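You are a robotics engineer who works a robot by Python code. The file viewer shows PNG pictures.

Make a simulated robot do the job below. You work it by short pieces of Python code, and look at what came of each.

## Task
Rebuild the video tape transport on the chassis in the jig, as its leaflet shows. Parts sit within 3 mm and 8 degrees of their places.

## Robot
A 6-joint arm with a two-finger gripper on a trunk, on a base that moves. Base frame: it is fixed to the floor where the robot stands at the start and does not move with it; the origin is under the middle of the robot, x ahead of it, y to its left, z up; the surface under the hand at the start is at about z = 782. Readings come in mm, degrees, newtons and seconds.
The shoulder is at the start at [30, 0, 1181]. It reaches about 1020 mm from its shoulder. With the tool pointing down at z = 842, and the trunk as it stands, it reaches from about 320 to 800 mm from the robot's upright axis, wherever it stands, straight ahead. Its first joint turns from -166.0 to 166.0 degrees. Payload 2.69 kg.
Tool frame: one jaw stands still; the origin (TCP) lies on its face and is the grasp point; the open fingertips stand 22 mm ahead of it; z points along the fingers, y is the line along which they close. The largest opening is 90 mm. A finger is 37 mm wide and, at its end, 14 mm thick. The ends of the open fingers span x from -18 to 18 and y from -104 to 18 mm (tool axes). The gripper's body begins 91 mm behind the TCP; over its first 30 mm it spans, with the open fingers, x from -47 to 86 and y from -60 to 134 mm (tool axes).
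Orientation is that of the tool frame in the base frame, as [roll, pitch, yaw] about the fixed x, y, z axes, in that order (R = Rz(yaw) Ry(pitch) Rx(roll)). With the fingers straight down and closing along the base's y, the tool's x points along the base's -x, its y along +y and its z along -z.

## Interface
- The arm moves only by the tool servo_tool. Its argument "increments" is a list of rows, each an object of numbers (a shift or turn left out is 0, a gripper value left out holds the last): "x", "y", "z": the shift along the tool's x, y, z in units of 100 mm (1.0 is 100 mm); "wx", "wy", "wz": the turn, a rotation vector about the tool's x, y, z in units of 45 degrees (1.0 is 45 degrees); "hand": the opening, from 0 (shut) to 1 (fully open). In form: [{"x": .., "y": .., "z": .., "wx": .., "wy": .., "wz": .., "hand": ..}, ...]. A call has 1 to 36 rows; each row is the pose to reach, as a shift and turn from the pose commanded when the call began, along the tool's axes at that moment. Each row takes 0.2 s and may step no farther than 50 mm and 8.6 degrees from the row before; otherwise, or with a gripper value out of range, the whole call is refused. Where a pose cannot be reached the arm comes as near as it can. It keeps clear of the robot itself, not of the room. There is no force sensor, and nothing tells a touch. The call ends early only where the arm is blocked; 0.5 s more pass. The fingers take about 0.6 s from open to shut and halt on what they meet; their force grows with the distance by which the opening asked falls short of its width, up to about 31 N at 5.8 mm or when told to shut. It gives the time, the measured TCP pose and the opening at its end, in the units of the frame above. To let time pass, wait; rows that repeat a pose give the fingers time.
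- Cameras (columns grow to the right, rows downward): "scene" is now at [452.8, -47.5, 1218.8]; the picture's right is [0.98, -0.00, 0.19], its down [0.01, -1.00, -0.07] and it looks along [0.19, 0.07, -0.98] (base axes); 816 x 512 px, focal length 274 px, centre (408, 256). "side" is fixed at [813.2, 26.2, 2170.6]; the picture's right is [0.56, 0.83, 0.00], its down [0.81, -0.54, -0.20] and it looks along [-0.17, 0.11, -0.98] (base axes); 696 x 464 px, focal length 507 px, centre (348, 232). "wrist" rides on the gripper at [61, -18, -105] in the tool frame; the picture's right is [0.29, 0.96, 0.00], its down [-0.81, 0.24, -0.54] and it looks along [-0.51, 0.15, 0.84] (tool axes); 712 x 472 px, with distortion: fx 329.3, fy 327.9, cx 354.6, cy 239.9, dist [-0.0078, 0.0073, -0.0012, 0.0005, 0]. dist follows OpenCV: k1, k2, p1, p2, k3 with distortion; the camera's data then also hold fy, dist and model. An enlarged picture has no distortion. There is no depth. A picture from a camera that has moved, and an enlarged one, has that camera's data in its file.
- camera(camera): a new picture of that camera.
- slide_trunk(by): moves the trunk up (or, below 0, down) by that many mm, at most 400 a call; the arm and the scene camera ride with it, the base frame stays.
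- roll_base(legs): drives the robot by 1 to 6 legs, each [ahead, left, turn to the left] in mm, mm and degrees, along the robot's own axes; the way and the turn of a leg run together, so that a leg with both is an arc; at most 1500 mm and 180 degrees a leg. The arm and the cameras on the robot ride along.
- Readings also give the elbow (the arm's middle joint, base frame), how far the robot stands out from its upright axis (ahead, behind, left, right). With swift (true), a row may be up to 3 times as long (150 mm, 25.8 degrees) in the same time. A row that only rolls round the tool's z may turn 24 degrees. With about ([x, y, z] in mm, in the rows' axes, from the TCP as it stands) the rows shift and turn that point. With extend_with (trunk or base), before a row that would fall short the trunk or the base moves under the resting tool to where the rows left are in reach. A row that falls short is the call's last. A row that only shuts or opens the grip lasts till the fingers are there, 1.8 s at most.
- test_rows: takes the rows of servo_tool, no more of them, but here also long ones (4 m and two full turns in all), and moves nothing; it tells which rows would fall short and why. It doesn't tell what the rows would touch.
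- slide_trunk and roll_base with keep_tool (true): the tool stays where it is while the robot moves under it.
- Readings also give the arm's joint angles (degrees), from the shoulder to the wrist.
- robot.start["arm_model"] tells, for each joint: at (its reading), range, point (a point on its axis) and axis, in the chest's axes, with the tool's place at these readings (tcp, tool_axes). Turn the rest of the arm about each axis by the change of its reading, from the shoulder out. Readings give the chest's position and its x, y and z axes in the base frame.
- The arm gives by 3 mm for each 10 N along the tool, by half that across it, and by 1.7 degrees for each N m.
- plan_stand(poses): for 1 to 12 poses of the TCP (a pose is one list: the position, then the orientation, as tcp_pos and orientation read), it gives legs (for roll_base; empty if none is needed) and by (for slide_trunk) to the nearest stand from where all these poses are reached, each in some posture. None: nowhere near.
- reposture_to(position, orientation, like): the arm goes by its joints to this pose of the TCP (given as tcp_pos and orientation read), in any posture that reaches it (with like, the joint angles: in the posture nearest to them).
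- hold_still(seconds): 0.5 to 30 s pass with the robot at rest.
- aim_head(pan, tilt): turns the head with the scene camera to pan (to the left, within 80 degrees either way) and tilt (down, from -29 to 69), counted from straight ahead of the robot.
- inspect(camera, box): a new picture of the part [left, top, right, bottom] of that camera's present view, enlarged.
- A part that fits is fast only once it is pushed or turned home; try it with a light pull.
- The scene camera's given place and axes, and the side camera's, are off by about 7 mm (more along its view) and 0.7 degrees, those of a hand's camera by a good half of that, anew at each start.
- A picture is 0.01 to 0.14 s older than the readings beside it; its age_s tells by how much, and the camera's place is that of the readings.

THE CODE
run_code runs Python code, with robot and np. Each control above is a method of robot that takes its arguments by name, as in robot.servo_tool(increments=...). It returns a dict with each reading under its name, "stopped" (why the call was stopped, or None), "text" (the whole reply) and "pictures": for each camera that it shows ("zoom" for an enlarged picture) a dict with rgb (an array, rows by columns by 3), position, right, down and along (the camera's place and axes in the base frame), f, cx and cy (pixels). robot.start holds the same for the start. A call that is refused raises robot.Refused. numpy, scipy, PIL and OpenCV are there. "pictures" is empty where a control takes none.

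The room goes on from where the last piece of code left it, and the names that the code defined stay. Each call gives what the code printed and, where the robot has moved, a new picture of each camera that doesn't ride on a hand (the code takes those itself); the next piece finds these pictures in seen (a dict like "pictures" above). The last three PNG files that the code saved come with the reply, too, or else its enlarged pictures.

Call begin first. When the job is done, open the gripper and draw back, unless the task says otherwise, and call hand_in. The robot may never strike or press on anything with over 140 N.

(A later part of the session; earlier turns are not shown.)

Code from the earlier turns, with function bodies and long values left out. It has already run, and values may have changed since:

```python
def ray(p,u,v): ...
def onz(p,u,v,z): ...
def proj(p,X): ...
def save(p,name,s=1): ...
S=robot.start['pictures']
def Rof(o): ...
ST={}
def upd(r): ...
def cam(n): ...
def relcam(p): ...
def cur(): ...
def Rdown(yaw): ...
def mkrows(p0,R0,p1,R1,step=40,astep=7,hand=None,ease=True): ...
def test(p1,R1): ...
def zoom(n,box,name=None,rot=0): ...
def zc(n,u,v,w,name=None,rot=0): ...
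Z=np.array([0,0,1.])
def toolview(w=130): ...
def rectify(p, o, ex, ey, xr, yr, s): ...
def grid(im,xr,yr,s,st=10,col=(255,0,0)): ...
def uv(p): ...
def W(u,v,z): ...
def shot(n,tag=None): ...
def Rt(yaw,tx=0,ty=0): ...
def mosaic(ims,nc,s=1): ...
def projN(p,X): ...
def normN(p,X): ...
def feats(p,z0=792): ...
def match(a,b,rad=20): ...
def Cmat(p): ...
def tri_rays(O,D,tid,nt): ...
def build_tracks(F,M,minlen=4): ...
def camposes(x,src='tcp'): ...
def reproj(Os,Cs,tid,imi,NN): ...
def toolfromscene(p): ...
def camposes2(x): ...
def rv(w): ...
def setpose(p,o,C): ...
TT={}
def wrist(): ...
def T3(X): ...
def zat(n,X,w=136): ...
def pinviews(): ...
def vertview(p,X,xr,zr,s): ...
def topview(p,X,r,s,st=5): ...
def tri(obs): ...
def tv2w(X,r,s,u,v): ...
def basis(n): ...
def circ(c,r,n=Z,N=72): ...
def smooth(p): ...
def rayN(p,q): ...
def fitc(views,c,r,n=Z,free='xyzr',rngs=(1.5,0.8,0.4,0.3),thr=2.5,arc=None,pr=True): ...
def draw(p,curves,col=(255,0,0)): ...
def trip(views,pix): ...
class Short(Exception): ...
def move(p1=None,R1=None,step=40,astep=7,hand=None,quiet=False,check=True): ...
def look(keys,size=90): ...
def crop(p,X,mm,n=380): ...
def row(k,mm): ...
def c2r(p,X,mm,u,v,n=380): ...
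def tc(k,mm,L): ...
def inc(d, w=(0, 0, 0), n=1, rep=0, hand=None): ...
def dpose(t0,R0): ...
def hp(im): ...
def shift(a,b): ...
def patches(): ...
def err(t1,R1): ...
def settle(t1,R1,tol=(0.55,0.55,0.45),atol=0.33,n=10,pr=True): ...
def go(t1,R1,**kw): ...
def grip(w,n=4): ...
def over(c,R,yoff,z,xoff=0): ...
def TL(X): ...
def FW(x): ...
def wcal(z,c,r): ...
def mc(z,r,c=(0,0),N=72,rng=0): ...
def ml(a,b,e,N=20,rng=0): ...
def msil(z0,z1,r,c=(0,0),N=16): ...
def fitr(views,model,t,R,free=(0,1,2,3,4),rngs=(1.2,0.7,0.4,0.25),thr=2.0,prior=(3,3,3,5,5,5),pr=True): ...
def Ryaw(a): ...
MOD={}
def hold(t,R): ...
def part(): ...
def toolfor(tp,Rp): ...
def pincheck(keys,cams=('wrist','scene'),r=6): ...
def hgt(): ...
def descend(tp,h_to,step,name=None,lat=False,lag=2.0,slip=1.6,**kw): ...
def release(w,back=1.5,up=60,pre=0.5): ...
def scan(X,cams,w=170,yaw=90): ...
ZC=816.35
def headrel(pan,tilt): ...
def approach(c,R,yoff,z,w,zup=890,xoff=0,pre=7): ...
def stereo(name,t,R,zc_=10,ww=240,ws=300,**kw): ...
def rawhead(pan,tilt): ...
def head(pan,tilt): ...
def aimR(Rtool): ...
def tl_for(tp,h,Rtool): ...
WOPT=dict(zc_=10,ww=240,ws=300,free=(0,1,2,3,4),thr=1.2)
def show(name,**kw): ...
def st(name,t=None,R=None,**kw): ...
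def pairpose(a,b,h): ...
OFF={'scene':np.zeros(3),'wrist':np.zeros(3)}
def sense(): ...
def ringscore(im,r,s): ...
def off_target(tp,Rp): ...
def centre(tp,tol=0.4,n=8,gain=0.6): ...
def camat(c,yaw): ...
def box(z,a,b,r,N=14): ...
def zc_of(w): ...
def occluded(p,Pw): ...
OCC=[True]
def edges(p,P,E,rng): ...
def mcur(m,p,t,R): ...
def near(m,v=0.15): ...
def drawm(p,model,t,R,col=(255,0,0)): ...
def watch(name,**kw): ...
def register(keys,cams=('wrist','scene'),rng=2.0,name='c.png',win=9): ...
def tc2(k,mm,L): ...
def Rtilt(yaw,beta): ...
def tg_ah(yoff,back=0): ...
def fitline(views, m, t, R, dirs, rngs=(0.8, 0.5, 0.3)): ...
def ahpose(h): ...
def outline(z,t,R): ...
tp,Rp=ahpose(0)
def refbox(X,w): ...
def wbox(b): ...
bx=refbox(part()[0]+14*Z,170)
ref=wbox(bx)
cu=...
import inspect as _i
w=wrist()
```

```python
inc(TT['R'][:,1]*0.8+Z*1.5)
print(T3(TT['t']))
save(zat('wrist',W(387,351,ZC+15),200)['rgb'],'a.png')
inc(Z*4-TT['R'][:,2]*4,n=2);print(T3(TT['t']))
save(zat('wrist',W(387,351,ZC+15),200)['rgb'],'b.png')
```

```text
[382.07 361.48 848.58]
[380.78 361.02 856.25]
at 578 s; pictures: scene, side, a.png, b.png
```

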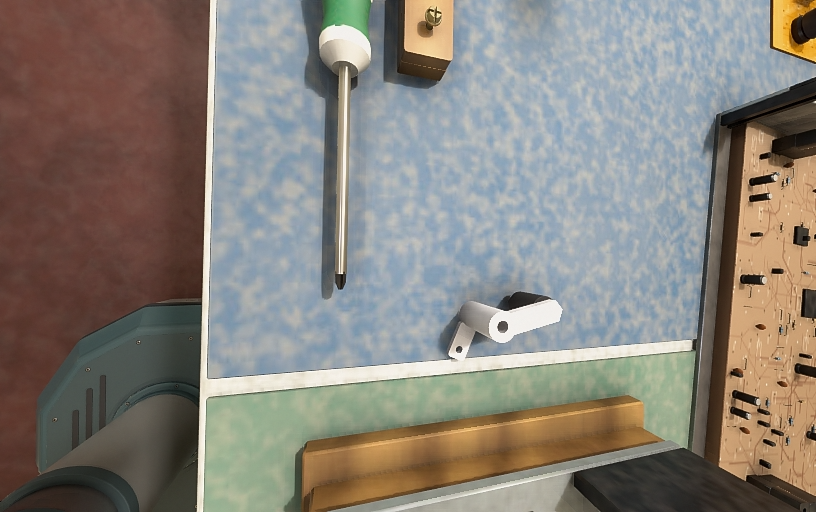

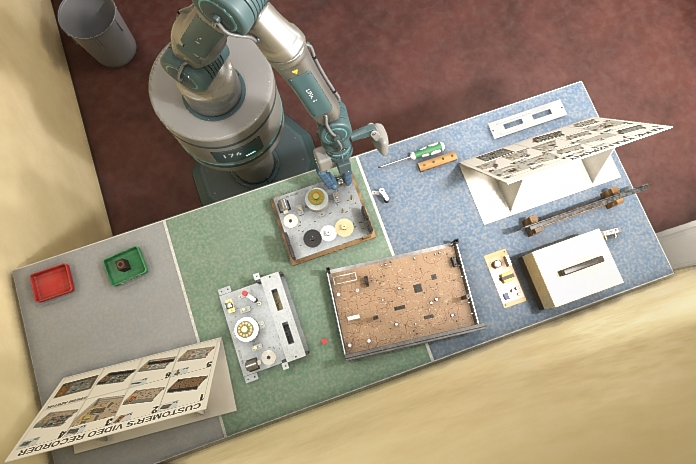

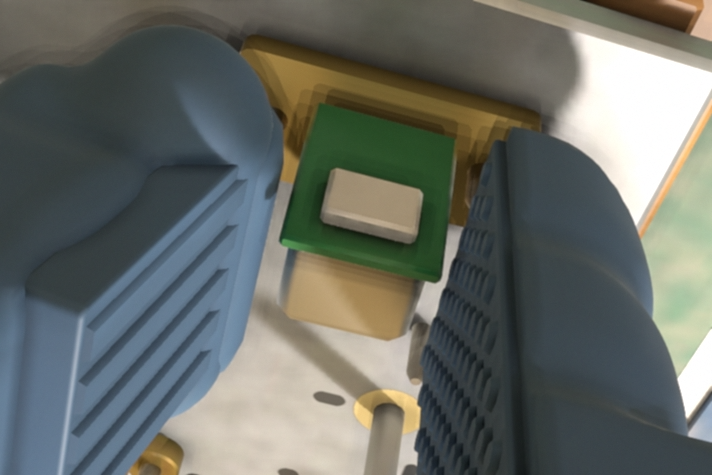

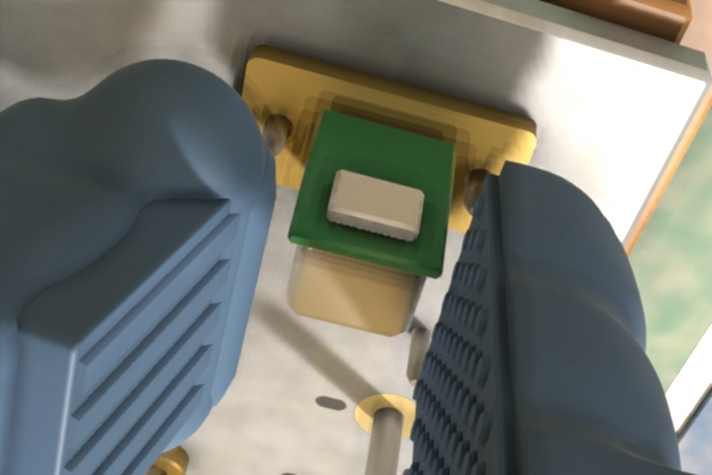

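```python
inc(Z*12-TT['R'][:,2]*12,n=3);print(T3(TT['t']))
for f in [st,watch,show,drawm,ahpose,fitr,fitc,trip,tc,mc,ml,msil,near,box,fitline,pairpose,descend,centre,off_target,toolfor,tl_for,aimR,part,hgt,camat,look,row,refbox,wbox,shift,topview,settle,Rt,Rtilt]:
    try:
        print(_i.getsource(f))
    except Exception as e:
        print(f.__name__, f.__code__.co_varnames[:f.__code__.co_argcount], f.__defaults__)
print(WOPT, list(MOD.keys()))
```

```text
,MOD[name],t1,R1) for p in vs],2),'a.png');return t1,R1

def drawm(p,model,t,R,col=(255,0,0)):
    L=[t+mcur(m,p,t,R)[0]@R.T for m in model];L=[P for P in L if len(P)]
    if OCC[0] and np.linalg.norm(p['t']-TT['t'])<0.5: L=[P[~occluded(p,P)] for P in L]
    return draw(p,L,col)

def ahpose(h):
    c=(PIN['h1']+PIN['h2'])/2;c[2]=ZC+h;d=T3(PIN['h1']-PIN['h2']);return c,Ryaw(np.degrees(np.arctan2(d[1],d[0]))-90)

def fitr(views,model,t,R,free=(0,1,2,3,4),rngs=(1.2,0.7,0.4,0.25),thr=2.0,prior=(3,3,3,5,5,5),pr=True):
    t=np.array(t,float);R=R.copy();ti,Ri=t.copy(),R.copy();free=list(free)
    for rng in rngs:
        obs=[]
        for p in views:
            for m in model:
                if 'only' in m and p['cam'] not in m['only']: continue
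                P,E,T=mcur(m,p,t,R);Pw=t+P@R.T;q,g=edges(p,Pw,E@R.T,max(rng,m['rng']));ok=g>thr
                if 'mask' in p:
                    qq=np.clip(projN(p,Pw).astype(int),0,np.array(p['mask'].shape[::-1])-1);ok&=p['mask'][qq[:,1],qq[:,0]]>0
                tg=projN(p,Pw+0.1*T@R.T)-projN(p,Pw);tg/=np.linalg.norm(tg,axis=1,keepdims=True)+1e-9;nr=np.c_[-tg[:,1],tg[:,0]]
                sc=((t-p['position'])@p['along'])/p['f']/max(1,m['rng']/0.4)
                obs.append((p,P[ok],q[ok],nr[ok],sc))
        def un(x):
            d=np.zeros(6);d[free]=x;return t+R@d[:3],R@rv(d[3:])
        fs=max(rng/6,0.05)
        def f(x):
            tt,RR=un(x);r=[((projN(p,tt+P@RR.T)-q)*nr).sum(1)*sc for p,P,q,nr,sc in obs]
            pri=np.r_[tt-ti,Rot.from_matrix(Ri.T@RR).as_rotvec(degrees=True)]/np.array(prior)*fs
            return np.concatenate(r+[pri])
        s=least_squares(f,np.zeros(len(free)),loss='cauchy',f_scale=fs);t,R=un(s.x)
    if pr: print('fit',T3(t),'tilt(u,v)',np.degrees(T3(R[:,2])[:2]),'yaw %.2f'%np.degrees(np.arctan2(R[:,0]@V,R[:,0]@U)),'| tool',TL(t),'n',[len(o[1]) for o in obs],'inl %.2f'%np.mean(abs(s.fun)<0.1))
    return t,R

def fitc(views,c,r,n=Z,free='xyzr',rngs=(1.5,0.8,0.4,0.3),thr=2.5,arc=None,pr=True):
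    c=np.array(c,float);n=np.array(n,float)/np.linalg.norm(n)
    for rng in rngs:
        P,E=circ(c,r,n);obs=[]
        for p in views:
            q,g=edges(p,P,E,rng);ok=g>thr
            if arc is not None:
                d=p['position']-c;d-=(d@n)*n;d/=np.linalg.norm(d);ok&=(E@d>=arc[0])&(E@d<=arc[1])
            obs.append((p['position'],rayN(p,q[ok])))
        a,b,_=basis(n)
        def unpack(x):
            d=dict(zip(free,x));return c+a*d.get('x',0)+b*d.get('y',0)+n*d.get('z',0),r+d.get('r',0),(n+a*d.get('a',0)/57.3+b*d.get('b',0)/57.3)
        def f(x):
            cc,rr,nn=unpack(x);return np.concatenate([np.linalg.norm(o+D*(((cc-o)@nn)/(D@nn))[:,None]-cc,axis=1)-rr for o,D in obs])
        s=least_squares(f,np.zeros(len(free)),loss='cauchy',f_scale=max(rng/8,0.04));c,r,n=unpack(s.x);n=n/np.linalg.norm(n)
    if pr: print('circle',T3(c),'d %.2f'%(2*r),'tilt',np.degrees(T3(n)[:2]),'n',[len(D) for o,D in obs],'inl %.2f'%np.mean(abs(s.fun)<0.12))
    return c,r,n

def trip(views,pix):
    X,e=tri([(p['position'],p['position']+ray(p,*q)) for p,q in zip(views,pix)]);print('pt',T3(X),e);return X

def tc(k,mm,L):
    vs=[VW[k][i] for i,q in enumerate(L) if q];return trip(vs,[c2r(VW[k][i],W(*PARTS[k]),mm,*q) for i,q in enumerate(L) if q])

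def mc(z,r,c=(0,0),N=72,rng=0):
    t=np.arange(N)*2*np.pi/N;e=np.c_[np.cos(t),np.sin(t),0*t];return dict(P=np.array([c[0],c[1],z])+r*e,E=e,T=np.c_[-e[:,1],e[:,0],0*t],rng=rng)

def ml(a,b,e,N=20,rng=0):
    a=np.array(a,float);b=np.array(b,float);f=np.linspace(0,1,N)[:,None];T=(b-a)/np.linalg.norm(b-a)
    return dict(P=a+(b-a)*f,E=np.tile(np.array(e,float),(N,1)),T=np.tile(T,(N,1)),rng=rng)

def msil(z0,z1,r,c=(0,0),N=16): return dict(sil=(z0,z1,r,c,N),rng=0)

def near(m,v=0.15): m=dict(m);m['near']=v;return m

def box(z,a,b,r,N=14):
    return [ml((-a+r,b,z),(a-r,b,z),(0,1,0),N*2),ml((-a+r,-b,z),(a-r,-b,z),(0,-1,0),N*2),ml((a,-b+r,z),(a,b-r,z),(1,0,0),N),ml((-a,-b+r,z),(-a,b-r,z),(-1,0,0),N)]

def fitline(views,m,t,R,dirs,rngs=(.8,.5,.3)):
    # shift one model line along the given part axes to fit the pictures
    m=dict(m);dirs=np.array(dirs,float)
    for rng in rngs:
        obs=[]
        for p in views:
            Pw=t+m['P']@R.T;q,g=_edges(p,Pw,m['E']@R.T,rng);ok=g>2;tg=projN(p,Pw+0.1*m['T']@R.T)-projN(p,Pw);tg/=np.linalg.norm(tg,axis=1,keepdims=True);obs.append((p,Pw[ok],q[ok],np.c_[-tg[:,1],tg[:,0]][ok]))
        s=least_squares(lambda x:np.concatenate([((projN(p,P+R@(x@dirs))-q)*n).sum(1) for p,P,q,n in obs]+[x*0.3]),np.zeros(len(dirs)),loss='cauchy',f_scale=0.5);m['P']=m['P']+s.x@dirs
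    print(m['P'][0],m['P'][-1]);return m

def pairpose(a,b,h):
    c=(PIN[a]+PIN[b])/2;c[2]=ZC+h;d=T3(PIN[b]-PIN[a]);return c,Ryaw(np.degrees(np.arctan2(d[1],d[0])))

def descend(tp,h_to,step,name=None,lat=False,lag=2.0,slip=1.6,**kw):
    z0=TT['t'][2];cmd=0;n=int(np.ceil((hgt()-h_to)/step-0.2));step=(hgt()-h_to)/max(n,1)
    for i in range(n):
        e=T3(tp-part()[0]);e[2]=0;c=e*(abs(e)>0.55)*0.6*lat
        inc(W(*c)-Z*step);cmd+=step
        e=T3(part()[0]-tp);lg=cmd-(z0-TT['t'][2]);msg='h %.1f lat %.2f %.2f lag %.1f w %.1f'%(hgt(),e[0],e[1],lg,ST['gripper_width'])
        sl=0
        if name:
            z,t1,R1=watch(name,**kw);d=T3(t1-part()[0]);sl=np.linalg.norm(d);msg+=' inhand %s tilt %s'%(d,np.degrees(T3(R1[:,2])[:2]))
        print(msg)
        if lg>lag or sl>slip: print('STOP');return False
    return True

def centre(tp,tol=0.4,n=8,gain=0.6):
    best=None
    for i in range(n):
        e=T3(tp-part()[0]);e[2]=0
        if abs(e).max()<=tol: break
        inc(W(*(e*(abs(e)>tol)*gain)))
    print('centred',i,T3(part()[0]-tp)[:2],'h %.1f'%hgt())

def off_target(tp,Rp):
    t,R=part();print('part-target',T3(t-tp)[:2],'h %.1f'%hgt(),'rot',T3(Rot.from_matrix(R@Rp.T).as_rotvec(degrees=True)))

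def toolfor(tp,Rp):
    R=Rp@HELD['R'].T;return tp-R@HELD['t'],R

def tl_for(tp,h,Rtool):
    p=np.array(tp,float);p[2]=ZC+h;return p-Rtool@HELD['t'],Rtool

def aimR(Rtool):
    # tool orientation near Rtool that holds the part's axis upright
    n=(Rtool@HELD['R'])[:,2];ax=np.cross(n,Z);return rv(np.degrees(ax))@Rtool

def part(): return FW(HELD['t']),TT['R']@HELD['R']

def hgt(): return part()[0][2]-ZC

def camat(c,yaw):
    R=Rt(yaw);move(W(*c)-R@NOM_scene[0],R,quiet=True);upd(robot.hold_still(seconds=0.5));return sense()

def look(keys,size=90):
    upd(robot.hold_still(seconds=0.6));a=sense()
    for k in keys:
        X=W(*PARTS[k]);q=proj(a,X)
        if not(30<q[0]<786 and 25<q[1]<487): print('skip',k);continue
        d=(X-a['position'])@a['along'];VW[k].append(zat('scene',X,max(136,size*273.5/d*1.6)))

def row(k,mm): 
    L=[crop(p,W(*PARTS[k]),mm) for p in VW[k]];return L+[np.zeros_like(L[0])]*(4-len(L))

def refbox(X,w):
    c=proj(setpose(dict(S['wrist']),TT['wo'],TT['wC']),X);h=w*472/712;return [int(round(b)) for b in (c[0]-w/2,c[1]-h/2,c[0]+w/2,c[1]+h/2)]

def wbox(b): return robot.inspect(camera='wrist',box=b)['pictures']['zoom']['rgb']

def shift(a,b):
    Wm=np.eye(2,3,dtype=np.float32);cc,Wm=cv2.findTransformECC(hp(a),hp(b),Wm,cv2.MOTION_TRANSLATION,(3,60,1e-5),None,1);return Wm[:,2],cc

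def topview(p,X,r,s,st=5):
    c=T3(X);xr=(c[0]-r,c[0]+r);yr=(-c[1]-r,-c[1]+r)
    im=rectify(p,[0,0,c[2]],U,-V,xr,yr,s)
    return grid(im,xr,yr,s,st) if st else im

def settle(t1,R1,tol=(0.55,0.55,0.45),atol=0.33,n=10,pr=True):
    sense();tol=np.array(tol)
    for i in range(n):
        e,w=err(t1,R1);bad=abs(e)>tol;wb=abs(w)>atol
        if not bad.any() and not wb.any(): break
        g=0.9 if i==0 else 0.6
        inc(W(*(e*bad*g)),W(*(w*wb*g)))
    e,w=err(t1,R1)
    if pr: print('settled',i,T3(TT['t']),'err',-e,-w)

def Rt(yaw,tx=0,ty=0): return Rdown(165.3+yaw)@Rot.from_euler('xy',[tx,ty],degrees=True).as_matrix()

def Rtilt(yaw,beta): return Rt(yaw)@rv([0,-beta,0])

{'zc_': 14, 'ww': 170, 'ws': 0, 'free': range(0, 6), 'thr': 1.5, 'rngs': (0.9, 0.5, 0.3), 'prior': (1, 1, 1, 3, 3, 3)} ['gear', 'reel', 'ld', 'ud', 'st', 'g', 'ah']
at 579 s; pictures: scene, side
```

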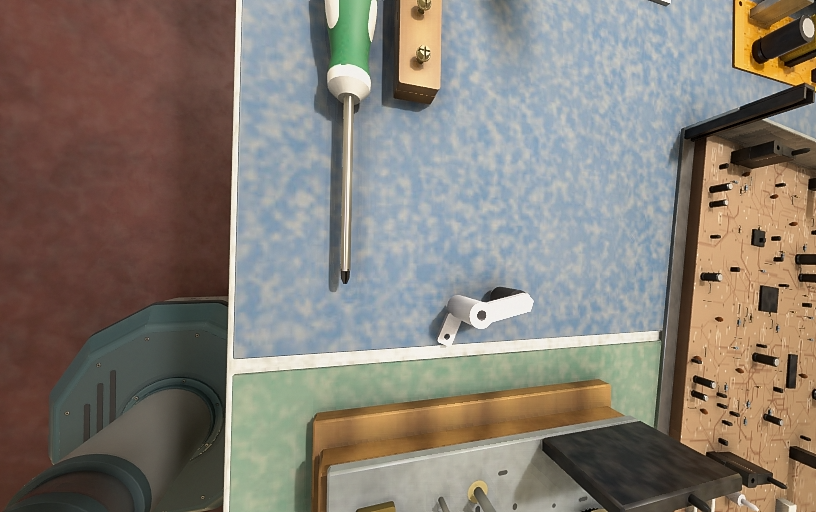

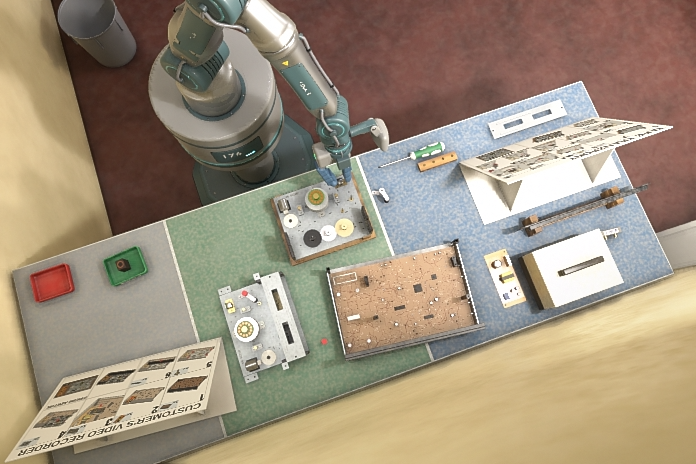

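```python
move(TT['t']+Z*45,Rt(0),hand=45/90)
t0,R0=ahpose(0)
vs=[]
upd(robot.hold_still(seconds=0.5));sense()
vs.append(zat('wrist',t0+Z*14,136))
for c in [(350,400,965),(420,390,965)]:
    camat(c,0);vs.append(zat('scene',t0+Z*14,136))
OCC[0]=False
t1,R1=fitr(vs[1:],MOD['ah'],t0,R0,free=range(6),prior=(1,1,2,3,3,3),rngs=(1.5,0.9,0.5,0.3))
print('h',t1[2]-ZC,T3(t1-t0))
save(mosaic([drawm(p,MOD['ah'],t1,R1) for p in vs],2),'a.png')
```

```text
-> [378.71 361.37 925.12] err [0.63 0.67 1.04] [ 0.33 -0.1   0.19] w 44.8 j [-36.5, 17.4, 0.0, 125.0, 0.3, 37.2, 37.1]
fit [383.61 351.23 816.73] tilt(u,v) [-0.94 -0.05] yaw 1.32 | tool [35.8  74.31 83.68] n [16, 14, 0, 12, 4, 28, 10, 9, 8, 20, 20, 10, 3, 3, 12, 24, 5, 28, 27, 6, 5, 20, 2, 3, 15, 15, 5, 2, 5, 12] inl 0.62
h 0.38122491869694386 [0.21 0.36 0.38]
at 584 s; pictures: scene, side, a.png
```

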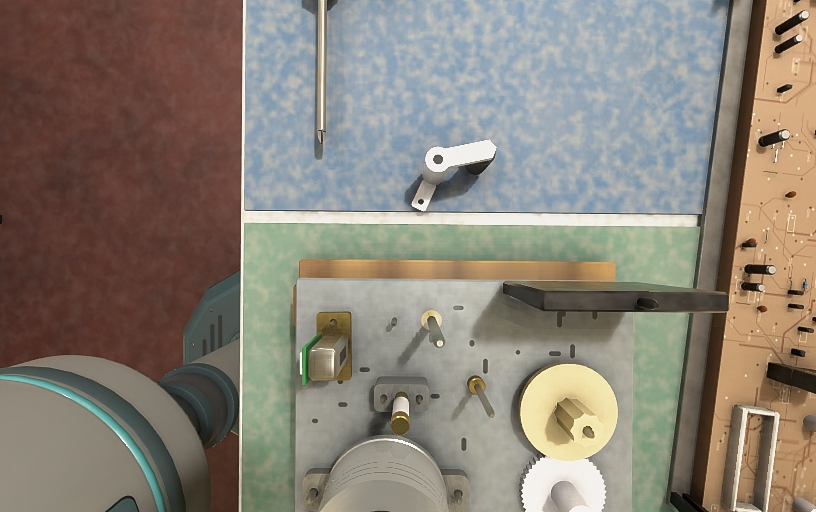

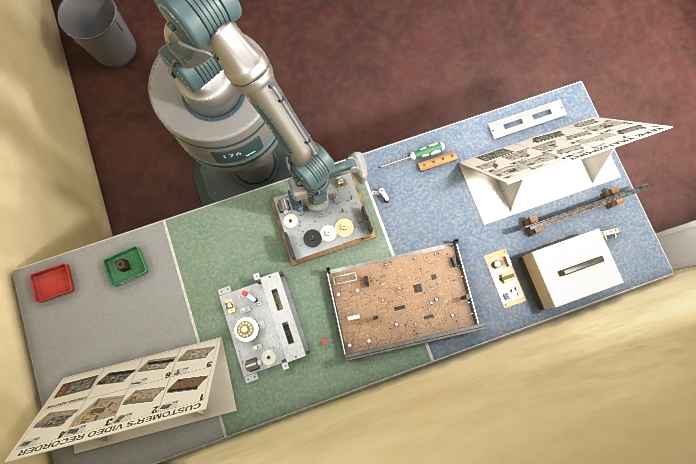

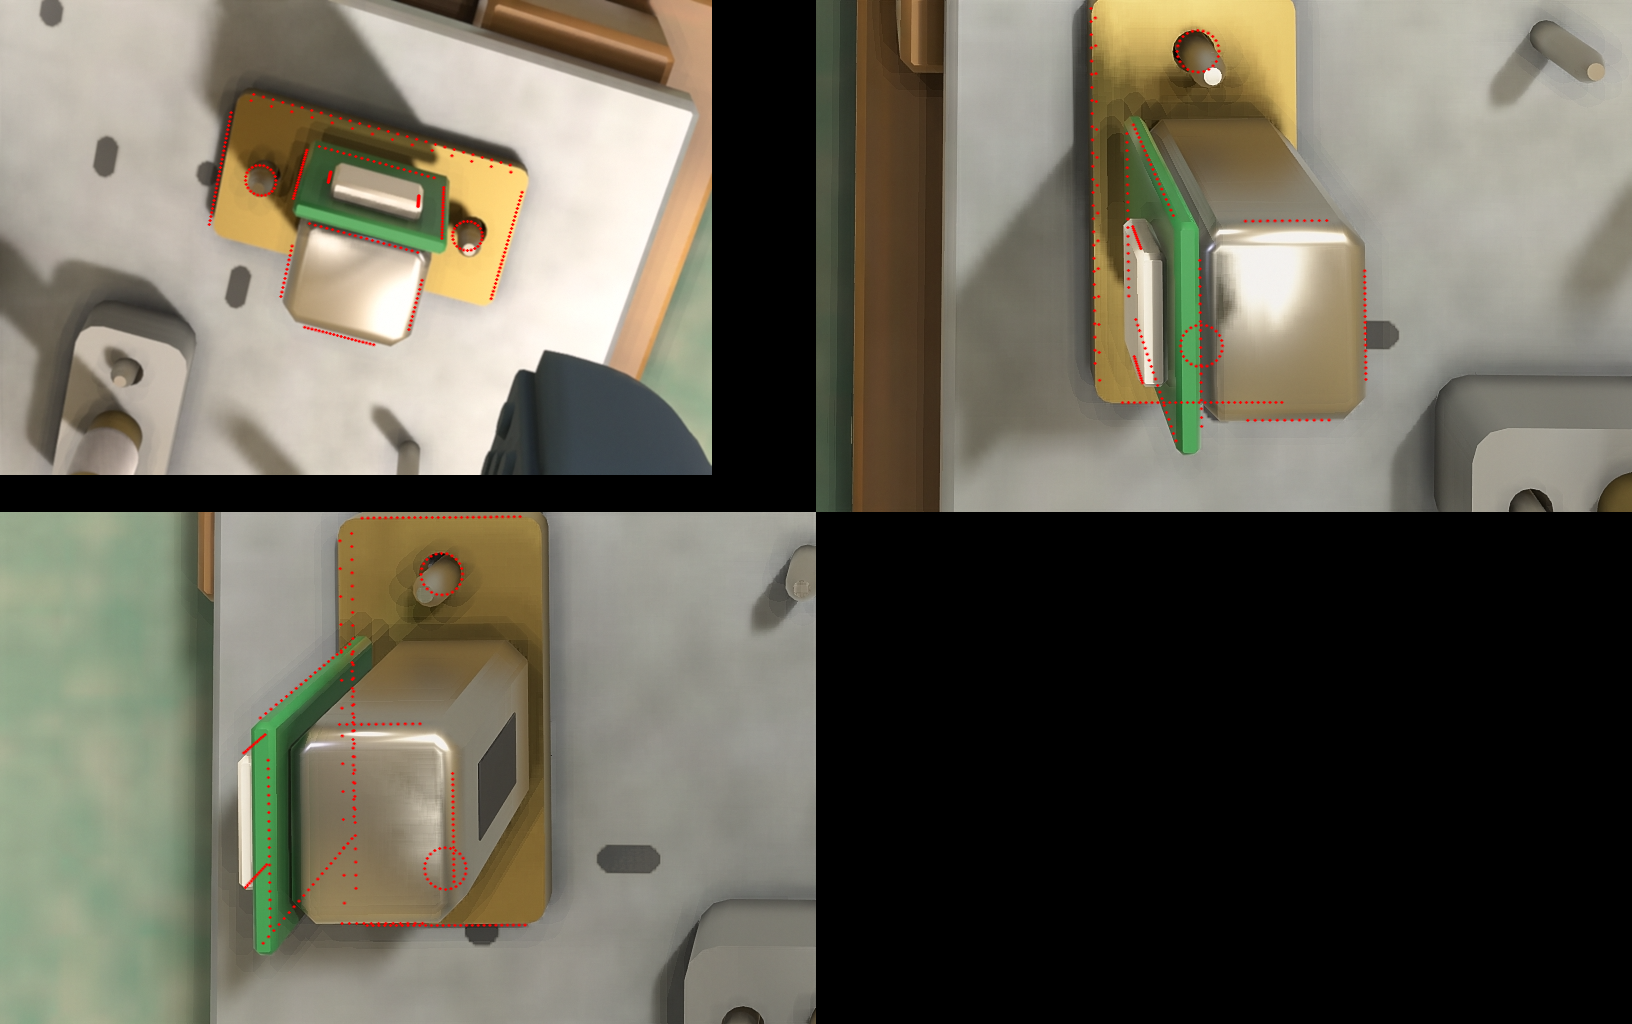

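```python
Xa=W(448,451,800)
AV2=[zat('scene',Xa,160)]
for c in [(450,455,965),(520,420,965),(500,530,965),(385,510,965)]:
    camat(c,0);AV2.append(zat('scene',Xa,160))
save(mosaic([p['rgb'] for p in AV2[:4]],2),'a.png');save(AV2[4]['rgb'],'b.png')
for p in AV2: print(T3(p['position']))
```

```text
[422.37 399.81 964.38]
[453.88 460.04 963.62]
[521.29 427.11 965.63]
[501.77 537.36 964.29]
[387.21 519.29 964.92]
at 590 s; pictures: scene, side, a.png, b.png
```

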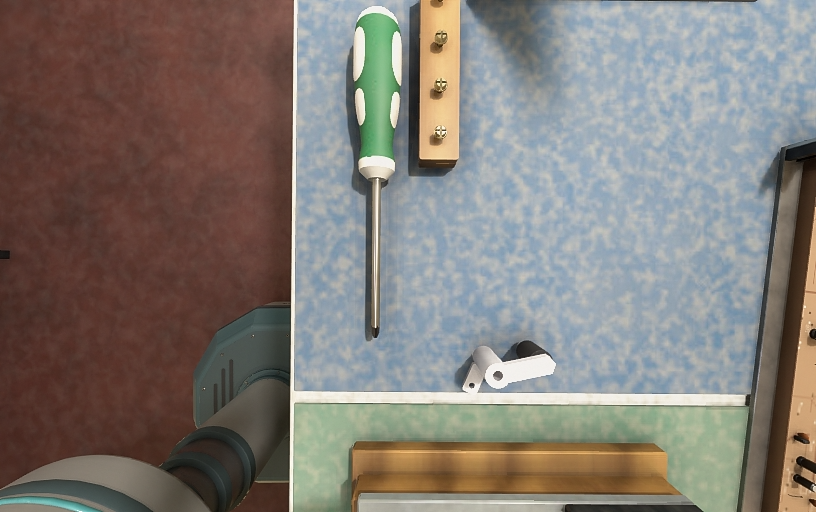

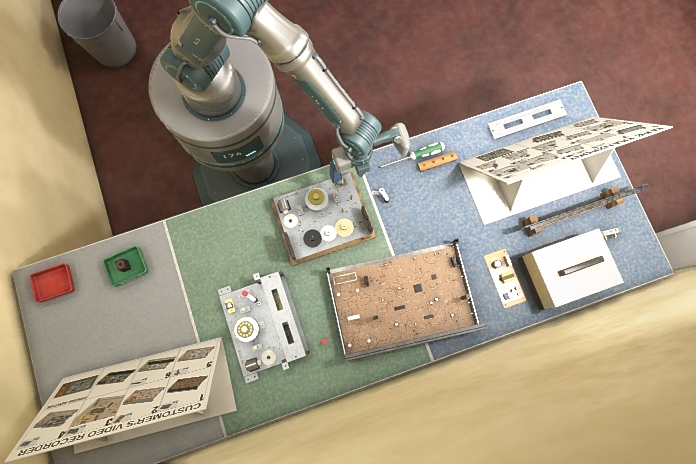

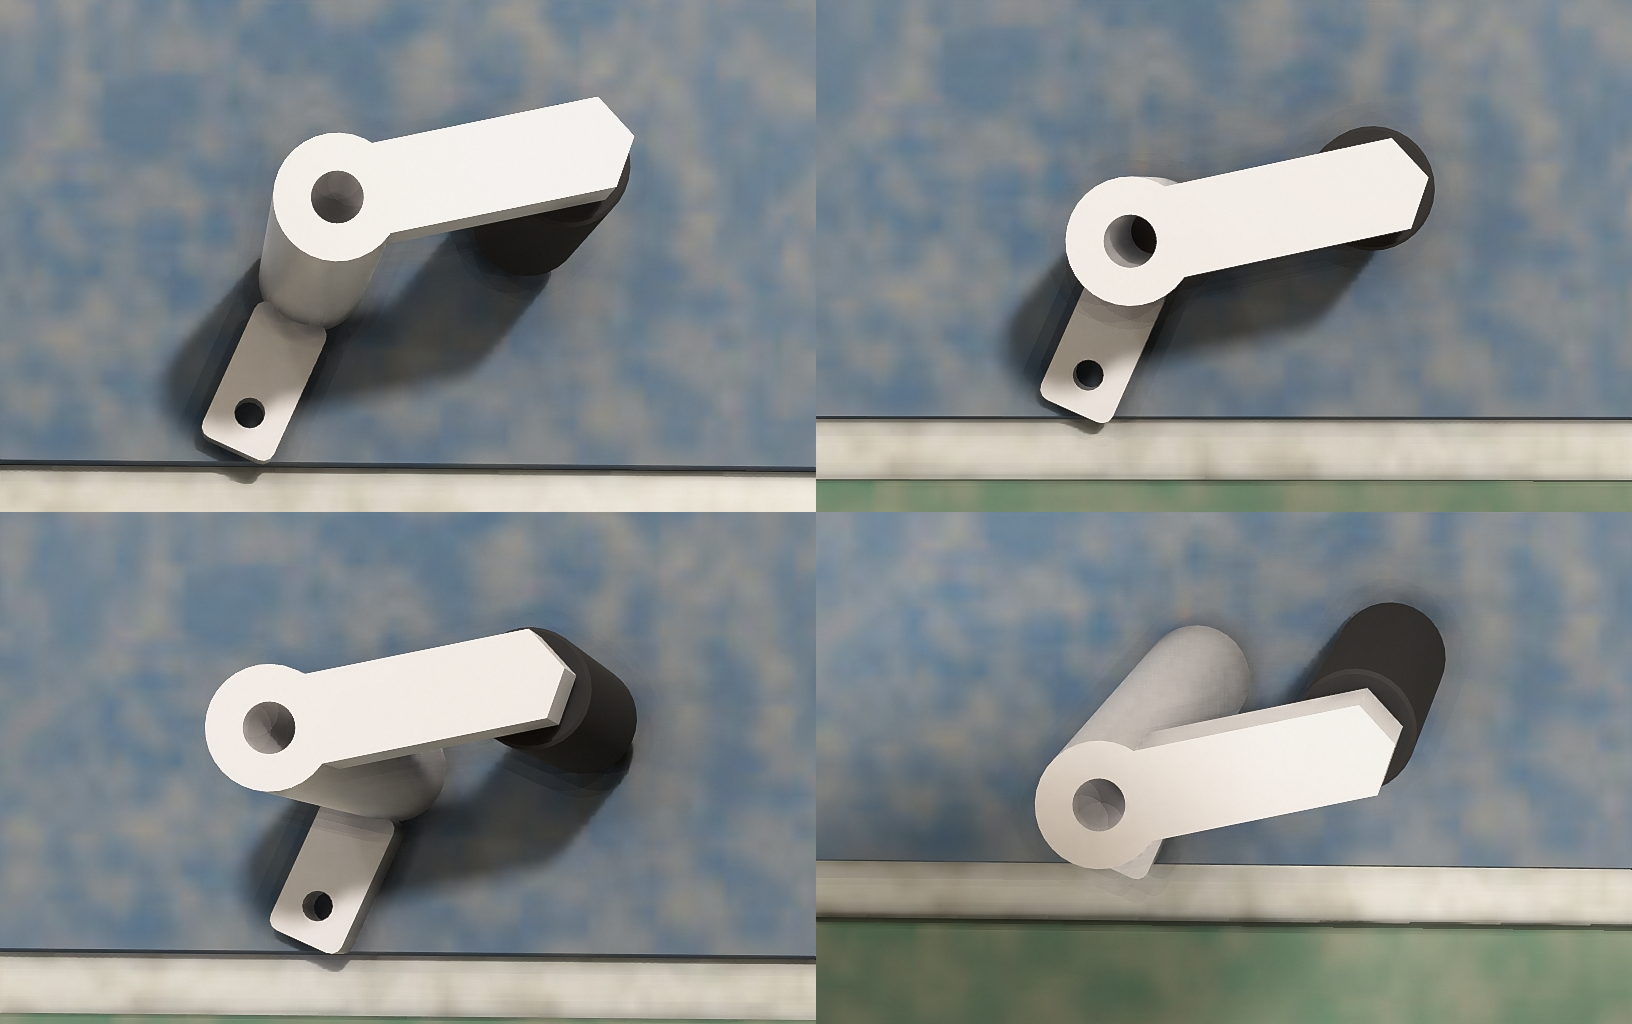

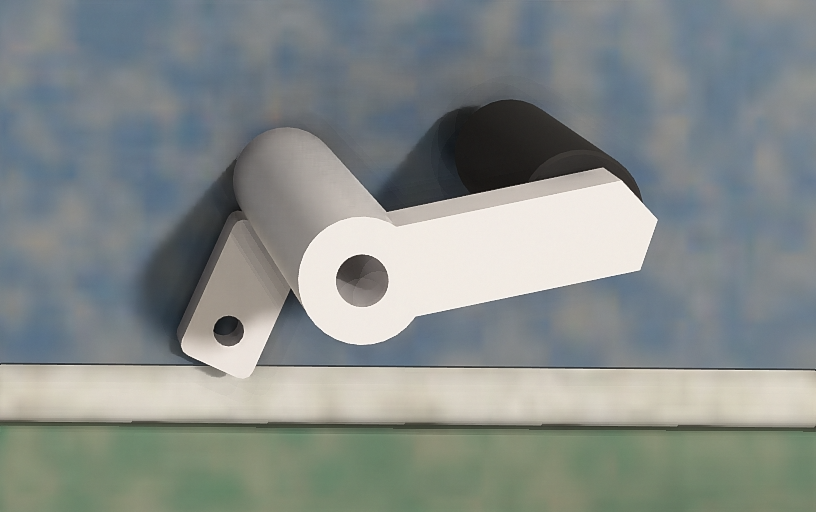

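```python
OCC[0]=False
b1=fitc(AV2,W(438.36,453.52,812.56),2.85,free='xyzr')
b2=fitc(AV2,b1[0],7,free='xyzr',rngs=(.8,.5,.3))
fh=fitc([AV2[i] for i in (0,1,2,4)],W(430.25,435.27,785.63),1.9,free='xyzr')
A1=trip(AV2,[(598,97),(1392-816,138),(528,629-512),(1359-816,704-512),(618,182)])
A2=trip(AV2,[(634,136),(1428-816,178),(564,668-512),(1395-816,744-512),(657,219)])
A3=trip(AV2,[(617,186),(1411-816,228),(546,718-512),(1377-816,795-512),(640,270)])
A4=trip([AV2[i] for i in (0,1,2,3,4)],[(372,142),(1166-816,186),(304,674-512),(1135-816,750-512),(398,226)])
A5=trip([AV2[i] for i in (0,1,2,3,4)],[(390,233),(1185-816,277),(321,764-512),(1153-816+9,839-512),(416,316)])
d=T3(fh[0]-b1[0]);ya=np.degrees(np.arctan2(d[1],d[0]));print(d,ya,np.hypot(*d[:2]))
# part frame: x opposite the foot
tpa=b1[0].copy();tpa[2]-=30;Rpa=Ryaw(ya+180)
for A in (A1,A2,A3,A4,A5,fh[0]): print(Rpa.T@(A-tpa))
```

```text
circle [438.34 453.45 812.43] d 5.73 tilt [0. 0.] n [72, 72, 72, 72, 72] inl 1.00
circle [438.34 453.46 812.43] d 13.99 tilt [0. 0.] n [55, 54, 55, 54, 55] inl 0.97
circle [430.26 435.17 785.47] d 3.88 tilt [0. 0.] n [72, 72, 72, 72] inl 0.99
pt [466.53 464.64 812.3 ] [0.14 0.19 0.05 0.1  0.37]
pt [470.55 460.44 812.38] [0.07 0.1  0.03 0.05 0.06]
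pt [468.7  454.94 812.52] [0.08 0.08 0.06 0.06 0.09]
pt [442.14 459.45 812.42] [0.1  0.08 0.07 0.06 0.02]
pt [444.37 449.58 812.11] [0.25 0.09 0.4  0.72 0.1 ]
[ -8.07 -18.29 -26.97] -113.82242757289511 19.99007315970125
[ 21.62 -21.27  29.86]
[ 19.4  -26.65  29.95]
[ 13.62 -27.17  30.08]
[ 7.02 -1.06 29.99]
[-1.11 -7.08 29.68]
[-19.99  -0.     3.03]
at 590 s; pictures: none, as the robot has not moved
```

```python
aa=np.radians(-54.1);ad=np.array([np.cos(aa),np.sin(aa),0]);an=np.array([-ad[1],ad[0],0]);Z3=np.array([0,0,1.])
def sub(m,k): m=dict(m);m['P'],m['E'],m['T']=m['P'][k],m['E'][k],m['T'][k];return m
top=mc(30,7);top=sub(top,top['E']@ad<0.6)
L1=ml(ad*7+an*5+Z3*30,ad*29+an*5+Z3*30,an,30);L2=ml(ad*7-an*5+Z3*30,ad*29-an*5+Z3*30,-an,30)
L1=fitline(AV2,L1,tpa,Rpa,[an]);L2=fitline(AV2,L2,tpa,Rpa,[an])
print((L1['P']@an).mean(),(L2['P']@an).mean())
def seg(a,b,inside,N=8,f=0.12):
    a=np.array(a,float);b=np.array(b,float);d=b-a;e=np.cross(d,Z3);e/=np.linalg.norm(e)
    if e@(a-np.array(inside))<0:e=-e
    return ml(a+d*f,b-d*f,e,N)
L3=seg((21.62,-21.27,30),(19.4,-26.65,30),(0,0,30));L4=seg((19.4,-26.65,30),(13.62,-27.17,30),(0,0,30))
vf=[AV2[i] for i in (0,1,2,4)]
F1=fitline(vf,ml((-22,5,3),(-11,5,3),(0,1,0),16),tpa,Rpa,[(0,1,0)]);F2=fitline(vf,ml((-22,-5,3),(-11,-5,3),(0,-1,0),16),tpa,Rpa,[(0,1,0)]);F3=fitline(vf,ml((-25,-3,3),(-25,3,3),(-1,0,0),10),tpa,Rpa,[(1,0,0)])
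rc=fitc([AV2[1]],tpa+Rpa@(ad*27+Z3*25),7,free='xyr',rngs=(1.5,.8,.4))
print(Rpa.T@(rc[0]-tpa),(Rpa.T@(rc[0]-tpa))@ad)
MOD['pa']=[top,mc(30,2.87,N=36),L1,L2,L3,L4,F1,F2,F3,mc(3,1.94,(-20,0),N=24),msil(5,28,7),near(mc(0,7))]
t1,R1=fitr(AV2,MOD['pa'],tpa,Rpa,free=range(6),rngs=(.6,.4,.25))
ro=[msil(1,24,7,tuple(ad[:2]*27)),mc(0,7,tuple(ad[:2]*27)),mc(25,7,tuple(ad[:2]*27))]
save(mosaic([drawm(p,MOD['pa']+ro,t1,R1) for p in [AV2[i] for i in (1,2,3,4)]],2),'a.png')
```

```text
[ 8.2  -2.71 30.  ] [ 21.1  -20.53  30.  ]
[ 0.07 -8.59 30.  ] [ 12.97 -26.41  30.  ]
5.053047064499188 -4.98184676752294
[-22.     5.02   3.  ] [-11.     5.02   3.  ]
[-22.    -5.03   3.  ] [-11.    -5.03   3.  ]
[-25.03  -3.     3.  ] [-25.03   3.     3.  ]
circle [463.8  458.91 807.43] d 13.22 tilt [0. 0.] n [43] inl 0.47
[ 15.28 -21.09  25.  ] 26.044081739093787
fit [438.34 453.46 782.45] tilt(u,v) [ 0.03 -0.  ] yaw 66.19 | tool [-53.69  56.39 118.35] n [51, 36, 30, 30, 8, 8, 16, 16, 10, 24, 29, 19, 50, 36, 30, 30, 8, 8, 16, 16, 10, 24, 25, 4, 51, 36, 30, 30, 6, 8, 16, 16, 10, 24, 18, 23, 50, 36, 30, 30, 8, 8, 6, 5, 6, 2, 17, 31, 51, 36, 30, 30, 8, 8, 16, 15, 10, 24, 29, 29] inl 0.94
at 590 s; pictures: a.png
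```

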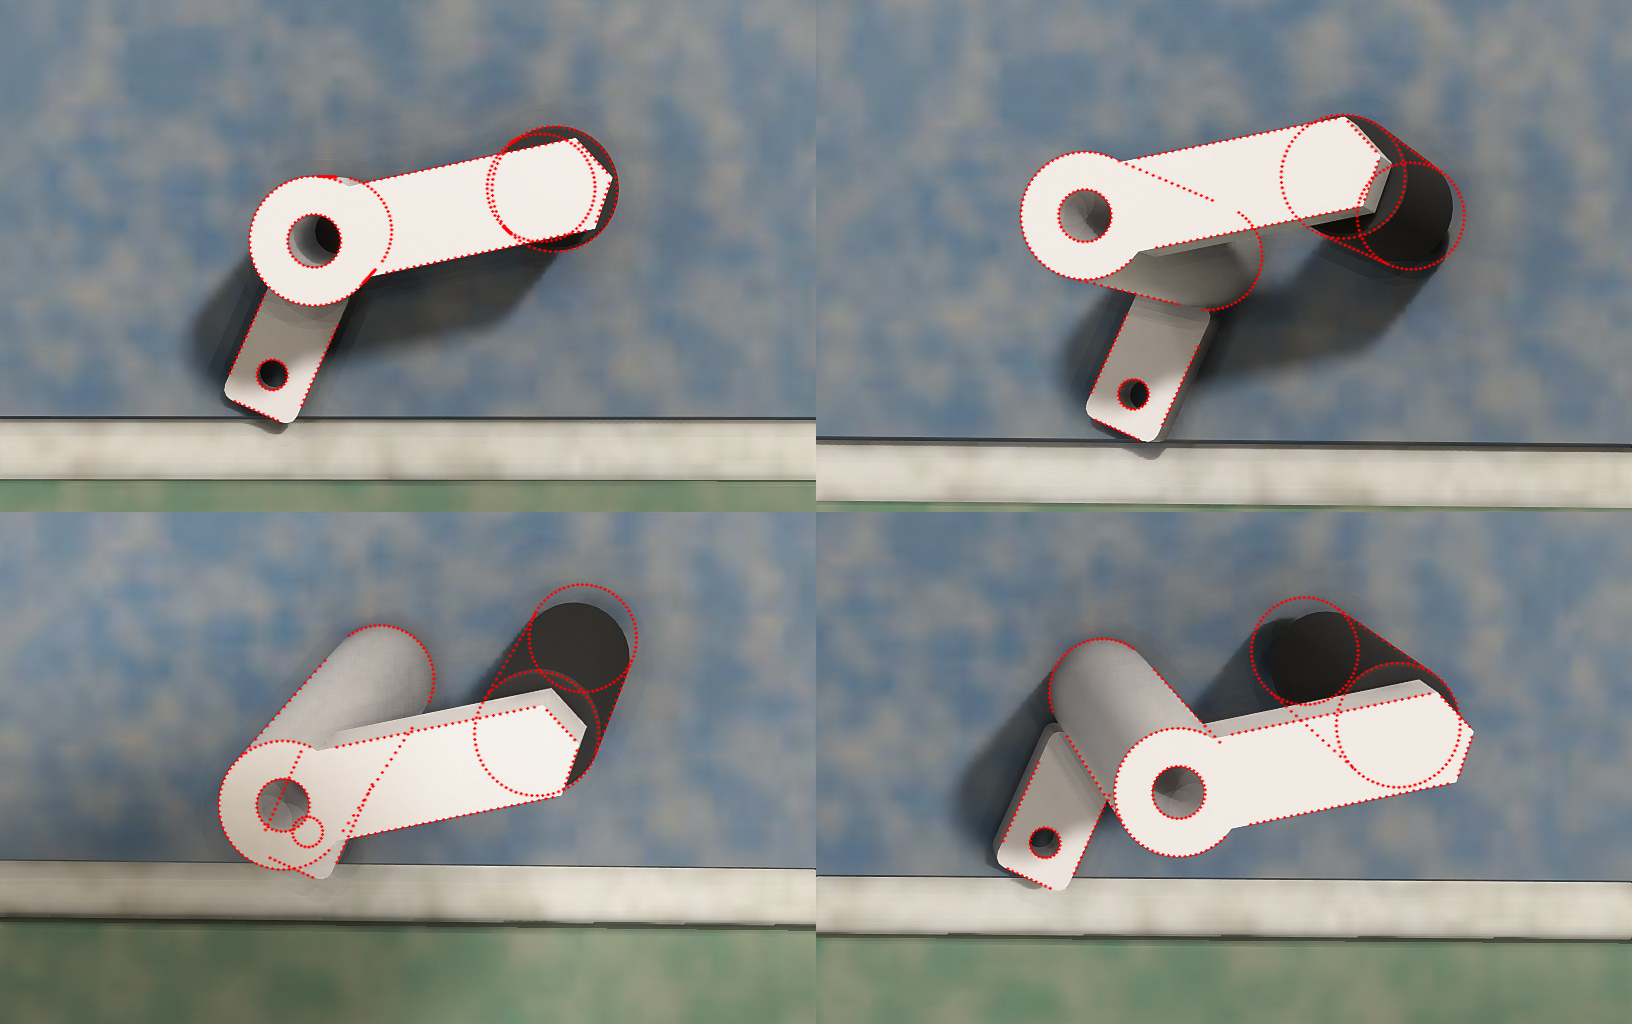

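```python
tpa,Rpa=t1.copy(),R1.copy()
Rg=Rt(66.19-54.1)
move(over(tpa,Rg,10,925,-4),Rg,hand=28/90)
go(over(tpa,Rg,9,850,-4),Rg,step=25,tol=(.8,.8,1.5))
print('OFF',OFF)
OCC[0]=True
vw=zat('wrist',tpa+Z*15,200)
t2,R2=fitr([vw],MOD['pa'],tpa,Rpa,free=(0,1,5),rngs=(1.5,.9,.5,.3));print(T3(t2-tpa),TT['R'].T@(t2-tpa))
save(drawm(vw,MOD['pa'],t2,R2),'a.png');save(wrist()['rgb'],'b.png')
```

```text
-> [432.06 462.13 925.96] err [-0.27 -0.27  0.96] [-0.45  0.24 -0.21] w 27.9 j [-41.8, 28.8, 0.0, 105.2, -0.3, 46.2, 31.1]
settled 1 [432.74 461.2  849.37] err [ 0.2  -0.22 -0.63] [0.05 0.   0.25]
OFF {'scene': array([0., 0., 0.]), 'wrist': array([ 0.37,  1.53, -0.33])}
fit [437.8  453.92 782.45] tilt(u,v) [ 0.03 -0.  ] yaw 66.07 | tool [-3.37 -8.26 66.92] n [51, 36, 30, 30, 1, 6, 16, 16, 10, 24, 31, 20] inl 0.79
[-0.54  0.46  0.  ] [0.43 0.57 0.  ]
at 593 s; pictures: scene, side, a.png, b.png
```

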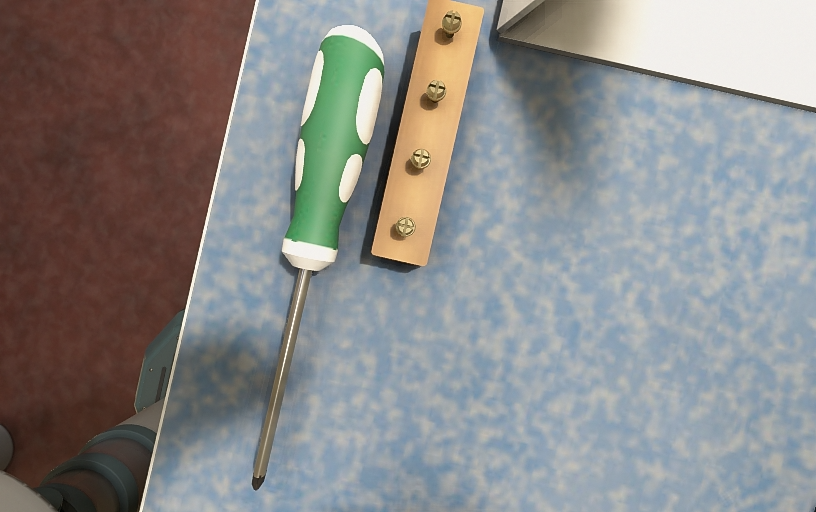

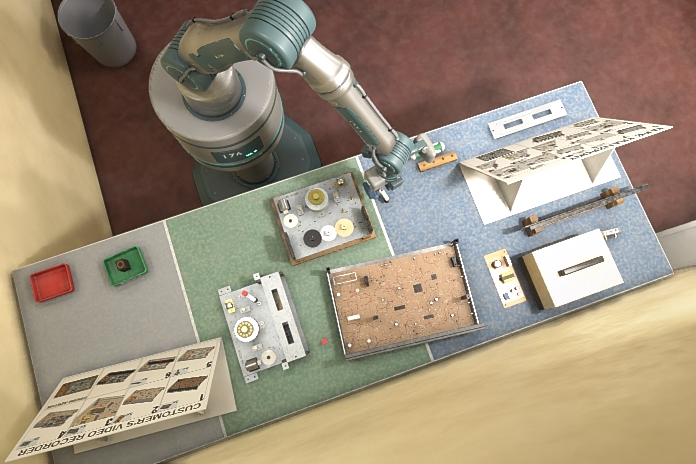

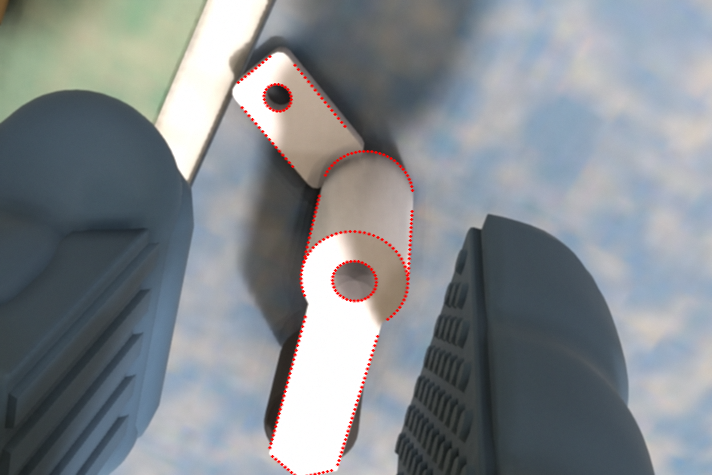

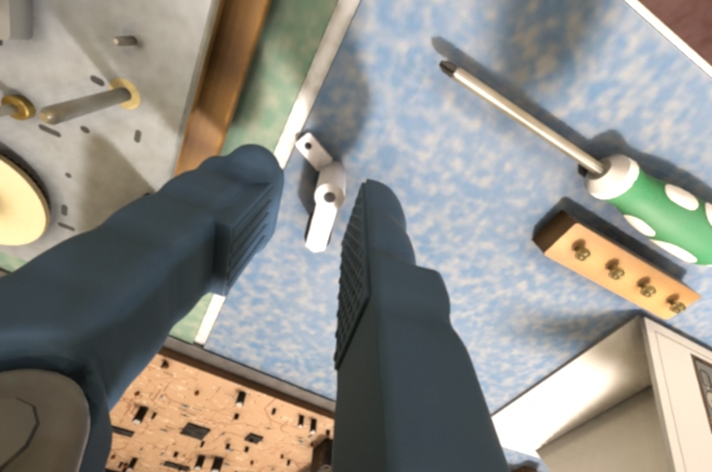

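```python
OFF['wrist']=OFF['wrist']-TT['R'].T@(t2-tpa);sense()
go(over(tpa,Rg,8.5,826,-4),Rg,step=12,tol=(.6,.6,1))
go(over(tpa,Rg,7.8,811.5,-4),Rg,step=6)
vw=zat('wrist',tpa+Z*17,220)
t2,R2=fitr([vw],MOD['pa'],tpa,Rpa,free=(0,1,5),rngs=(.9,.5,.3));print(T3(t2-tpa),OFF)
save(drawm(vw,MOD['pa'],t2,R2),'a.png');save(wrist()['rgb'],'b.png')
```

```text
settled 3 [432.2  460.76 826.26] err [-0.45 -0.17  0.26] [0.06 0.02 0.24]
settled 1 [432.3  460.65 811.46] err [-0.49  0.4  -0.04] [ 0.05 -0.19 -0.14]
fit [438.46 453.47 782.45] tilt(u,v) [ 0.03 -0.  ] yaw 66.06 | tool [-4.44 -8.3  29.03] n [49, 36, 27, 30, 0, 0, 16, 14, 7, 24, 30, 23] inl 0.76
[ 0.13  0.01 -0.  ] {'scene': array([0., 0., 0.]), 'wrist': array([-0.06,  0.96, -0.33])}
at 597 s; pictures: scene, side, a.png, b.png
```

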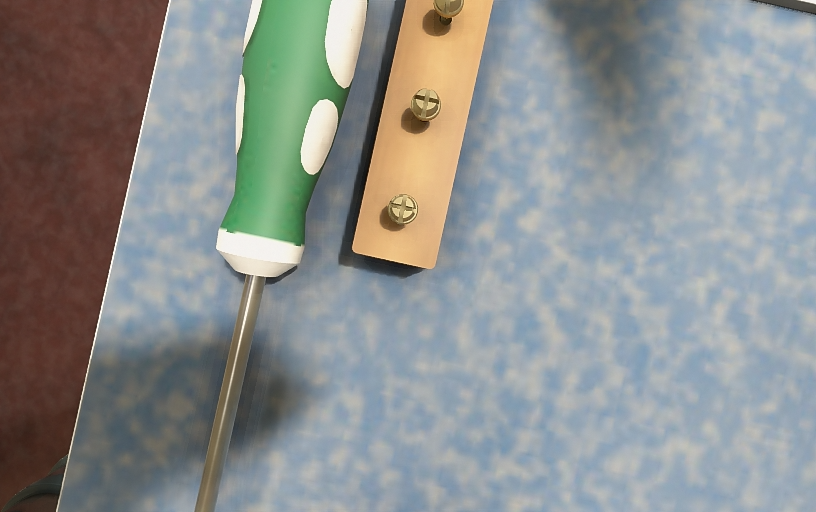

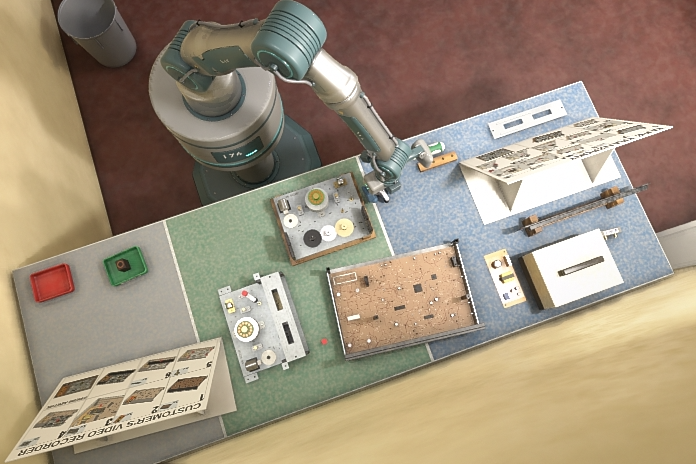

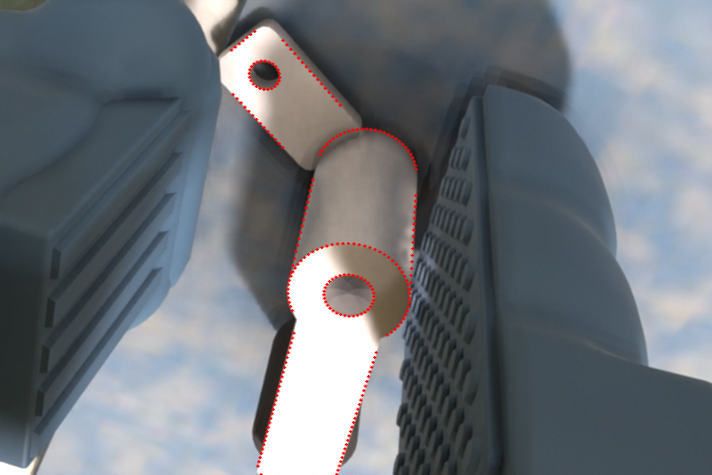

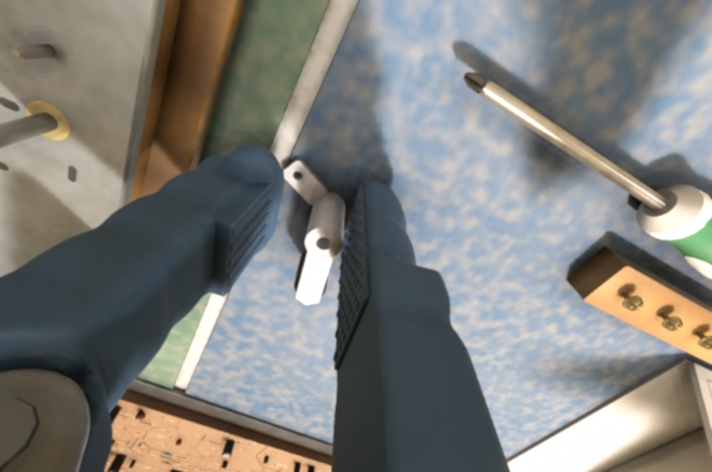

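```python
for i in range(5):
    y=TL(tpa)[1]
    if y>-7.0: break
    inc(TT['R'][:,1]*(y+6.6)*0.6)
print(TL(tpa))
grip(20,3);grip(16.5,3);grip(13.3,4);grip(10,4)
WOPT.update(zc_=17,ww=220,ws=0,free=range(6),thr=1.5,rngs=(0.9,0.5,0.3),prior=(1,1,1,3,3,3))
t2,R2=st('pa',tpa,Rpa);print(T3(t2-tpa))
```

```text
[-4.33 -6.69 29.33]
grip 20 -> 20.0 [432.72 458.74 811.36] None
grip 16.5 -> 16.1 [432.83 458.42 811.94] None
grip 13.3 -> 13.6 [432.46 458.74 811.89] None
grip 10 -> 12.3 [432.41 458.75 811.54] None
fit [437.99 453.27 783.55] tilt(u,v) [-0.1   0.97] yaw 65.90 | tool [-4.27 -6.4  28.03] n [39, 36, 26, 30, 0, 0, 0, 0, 0, 0, 1, 18] inl 0.81
[-0.34 -0.18  1.1 ]
at 603 s; pictures: scene, side, a.png
```

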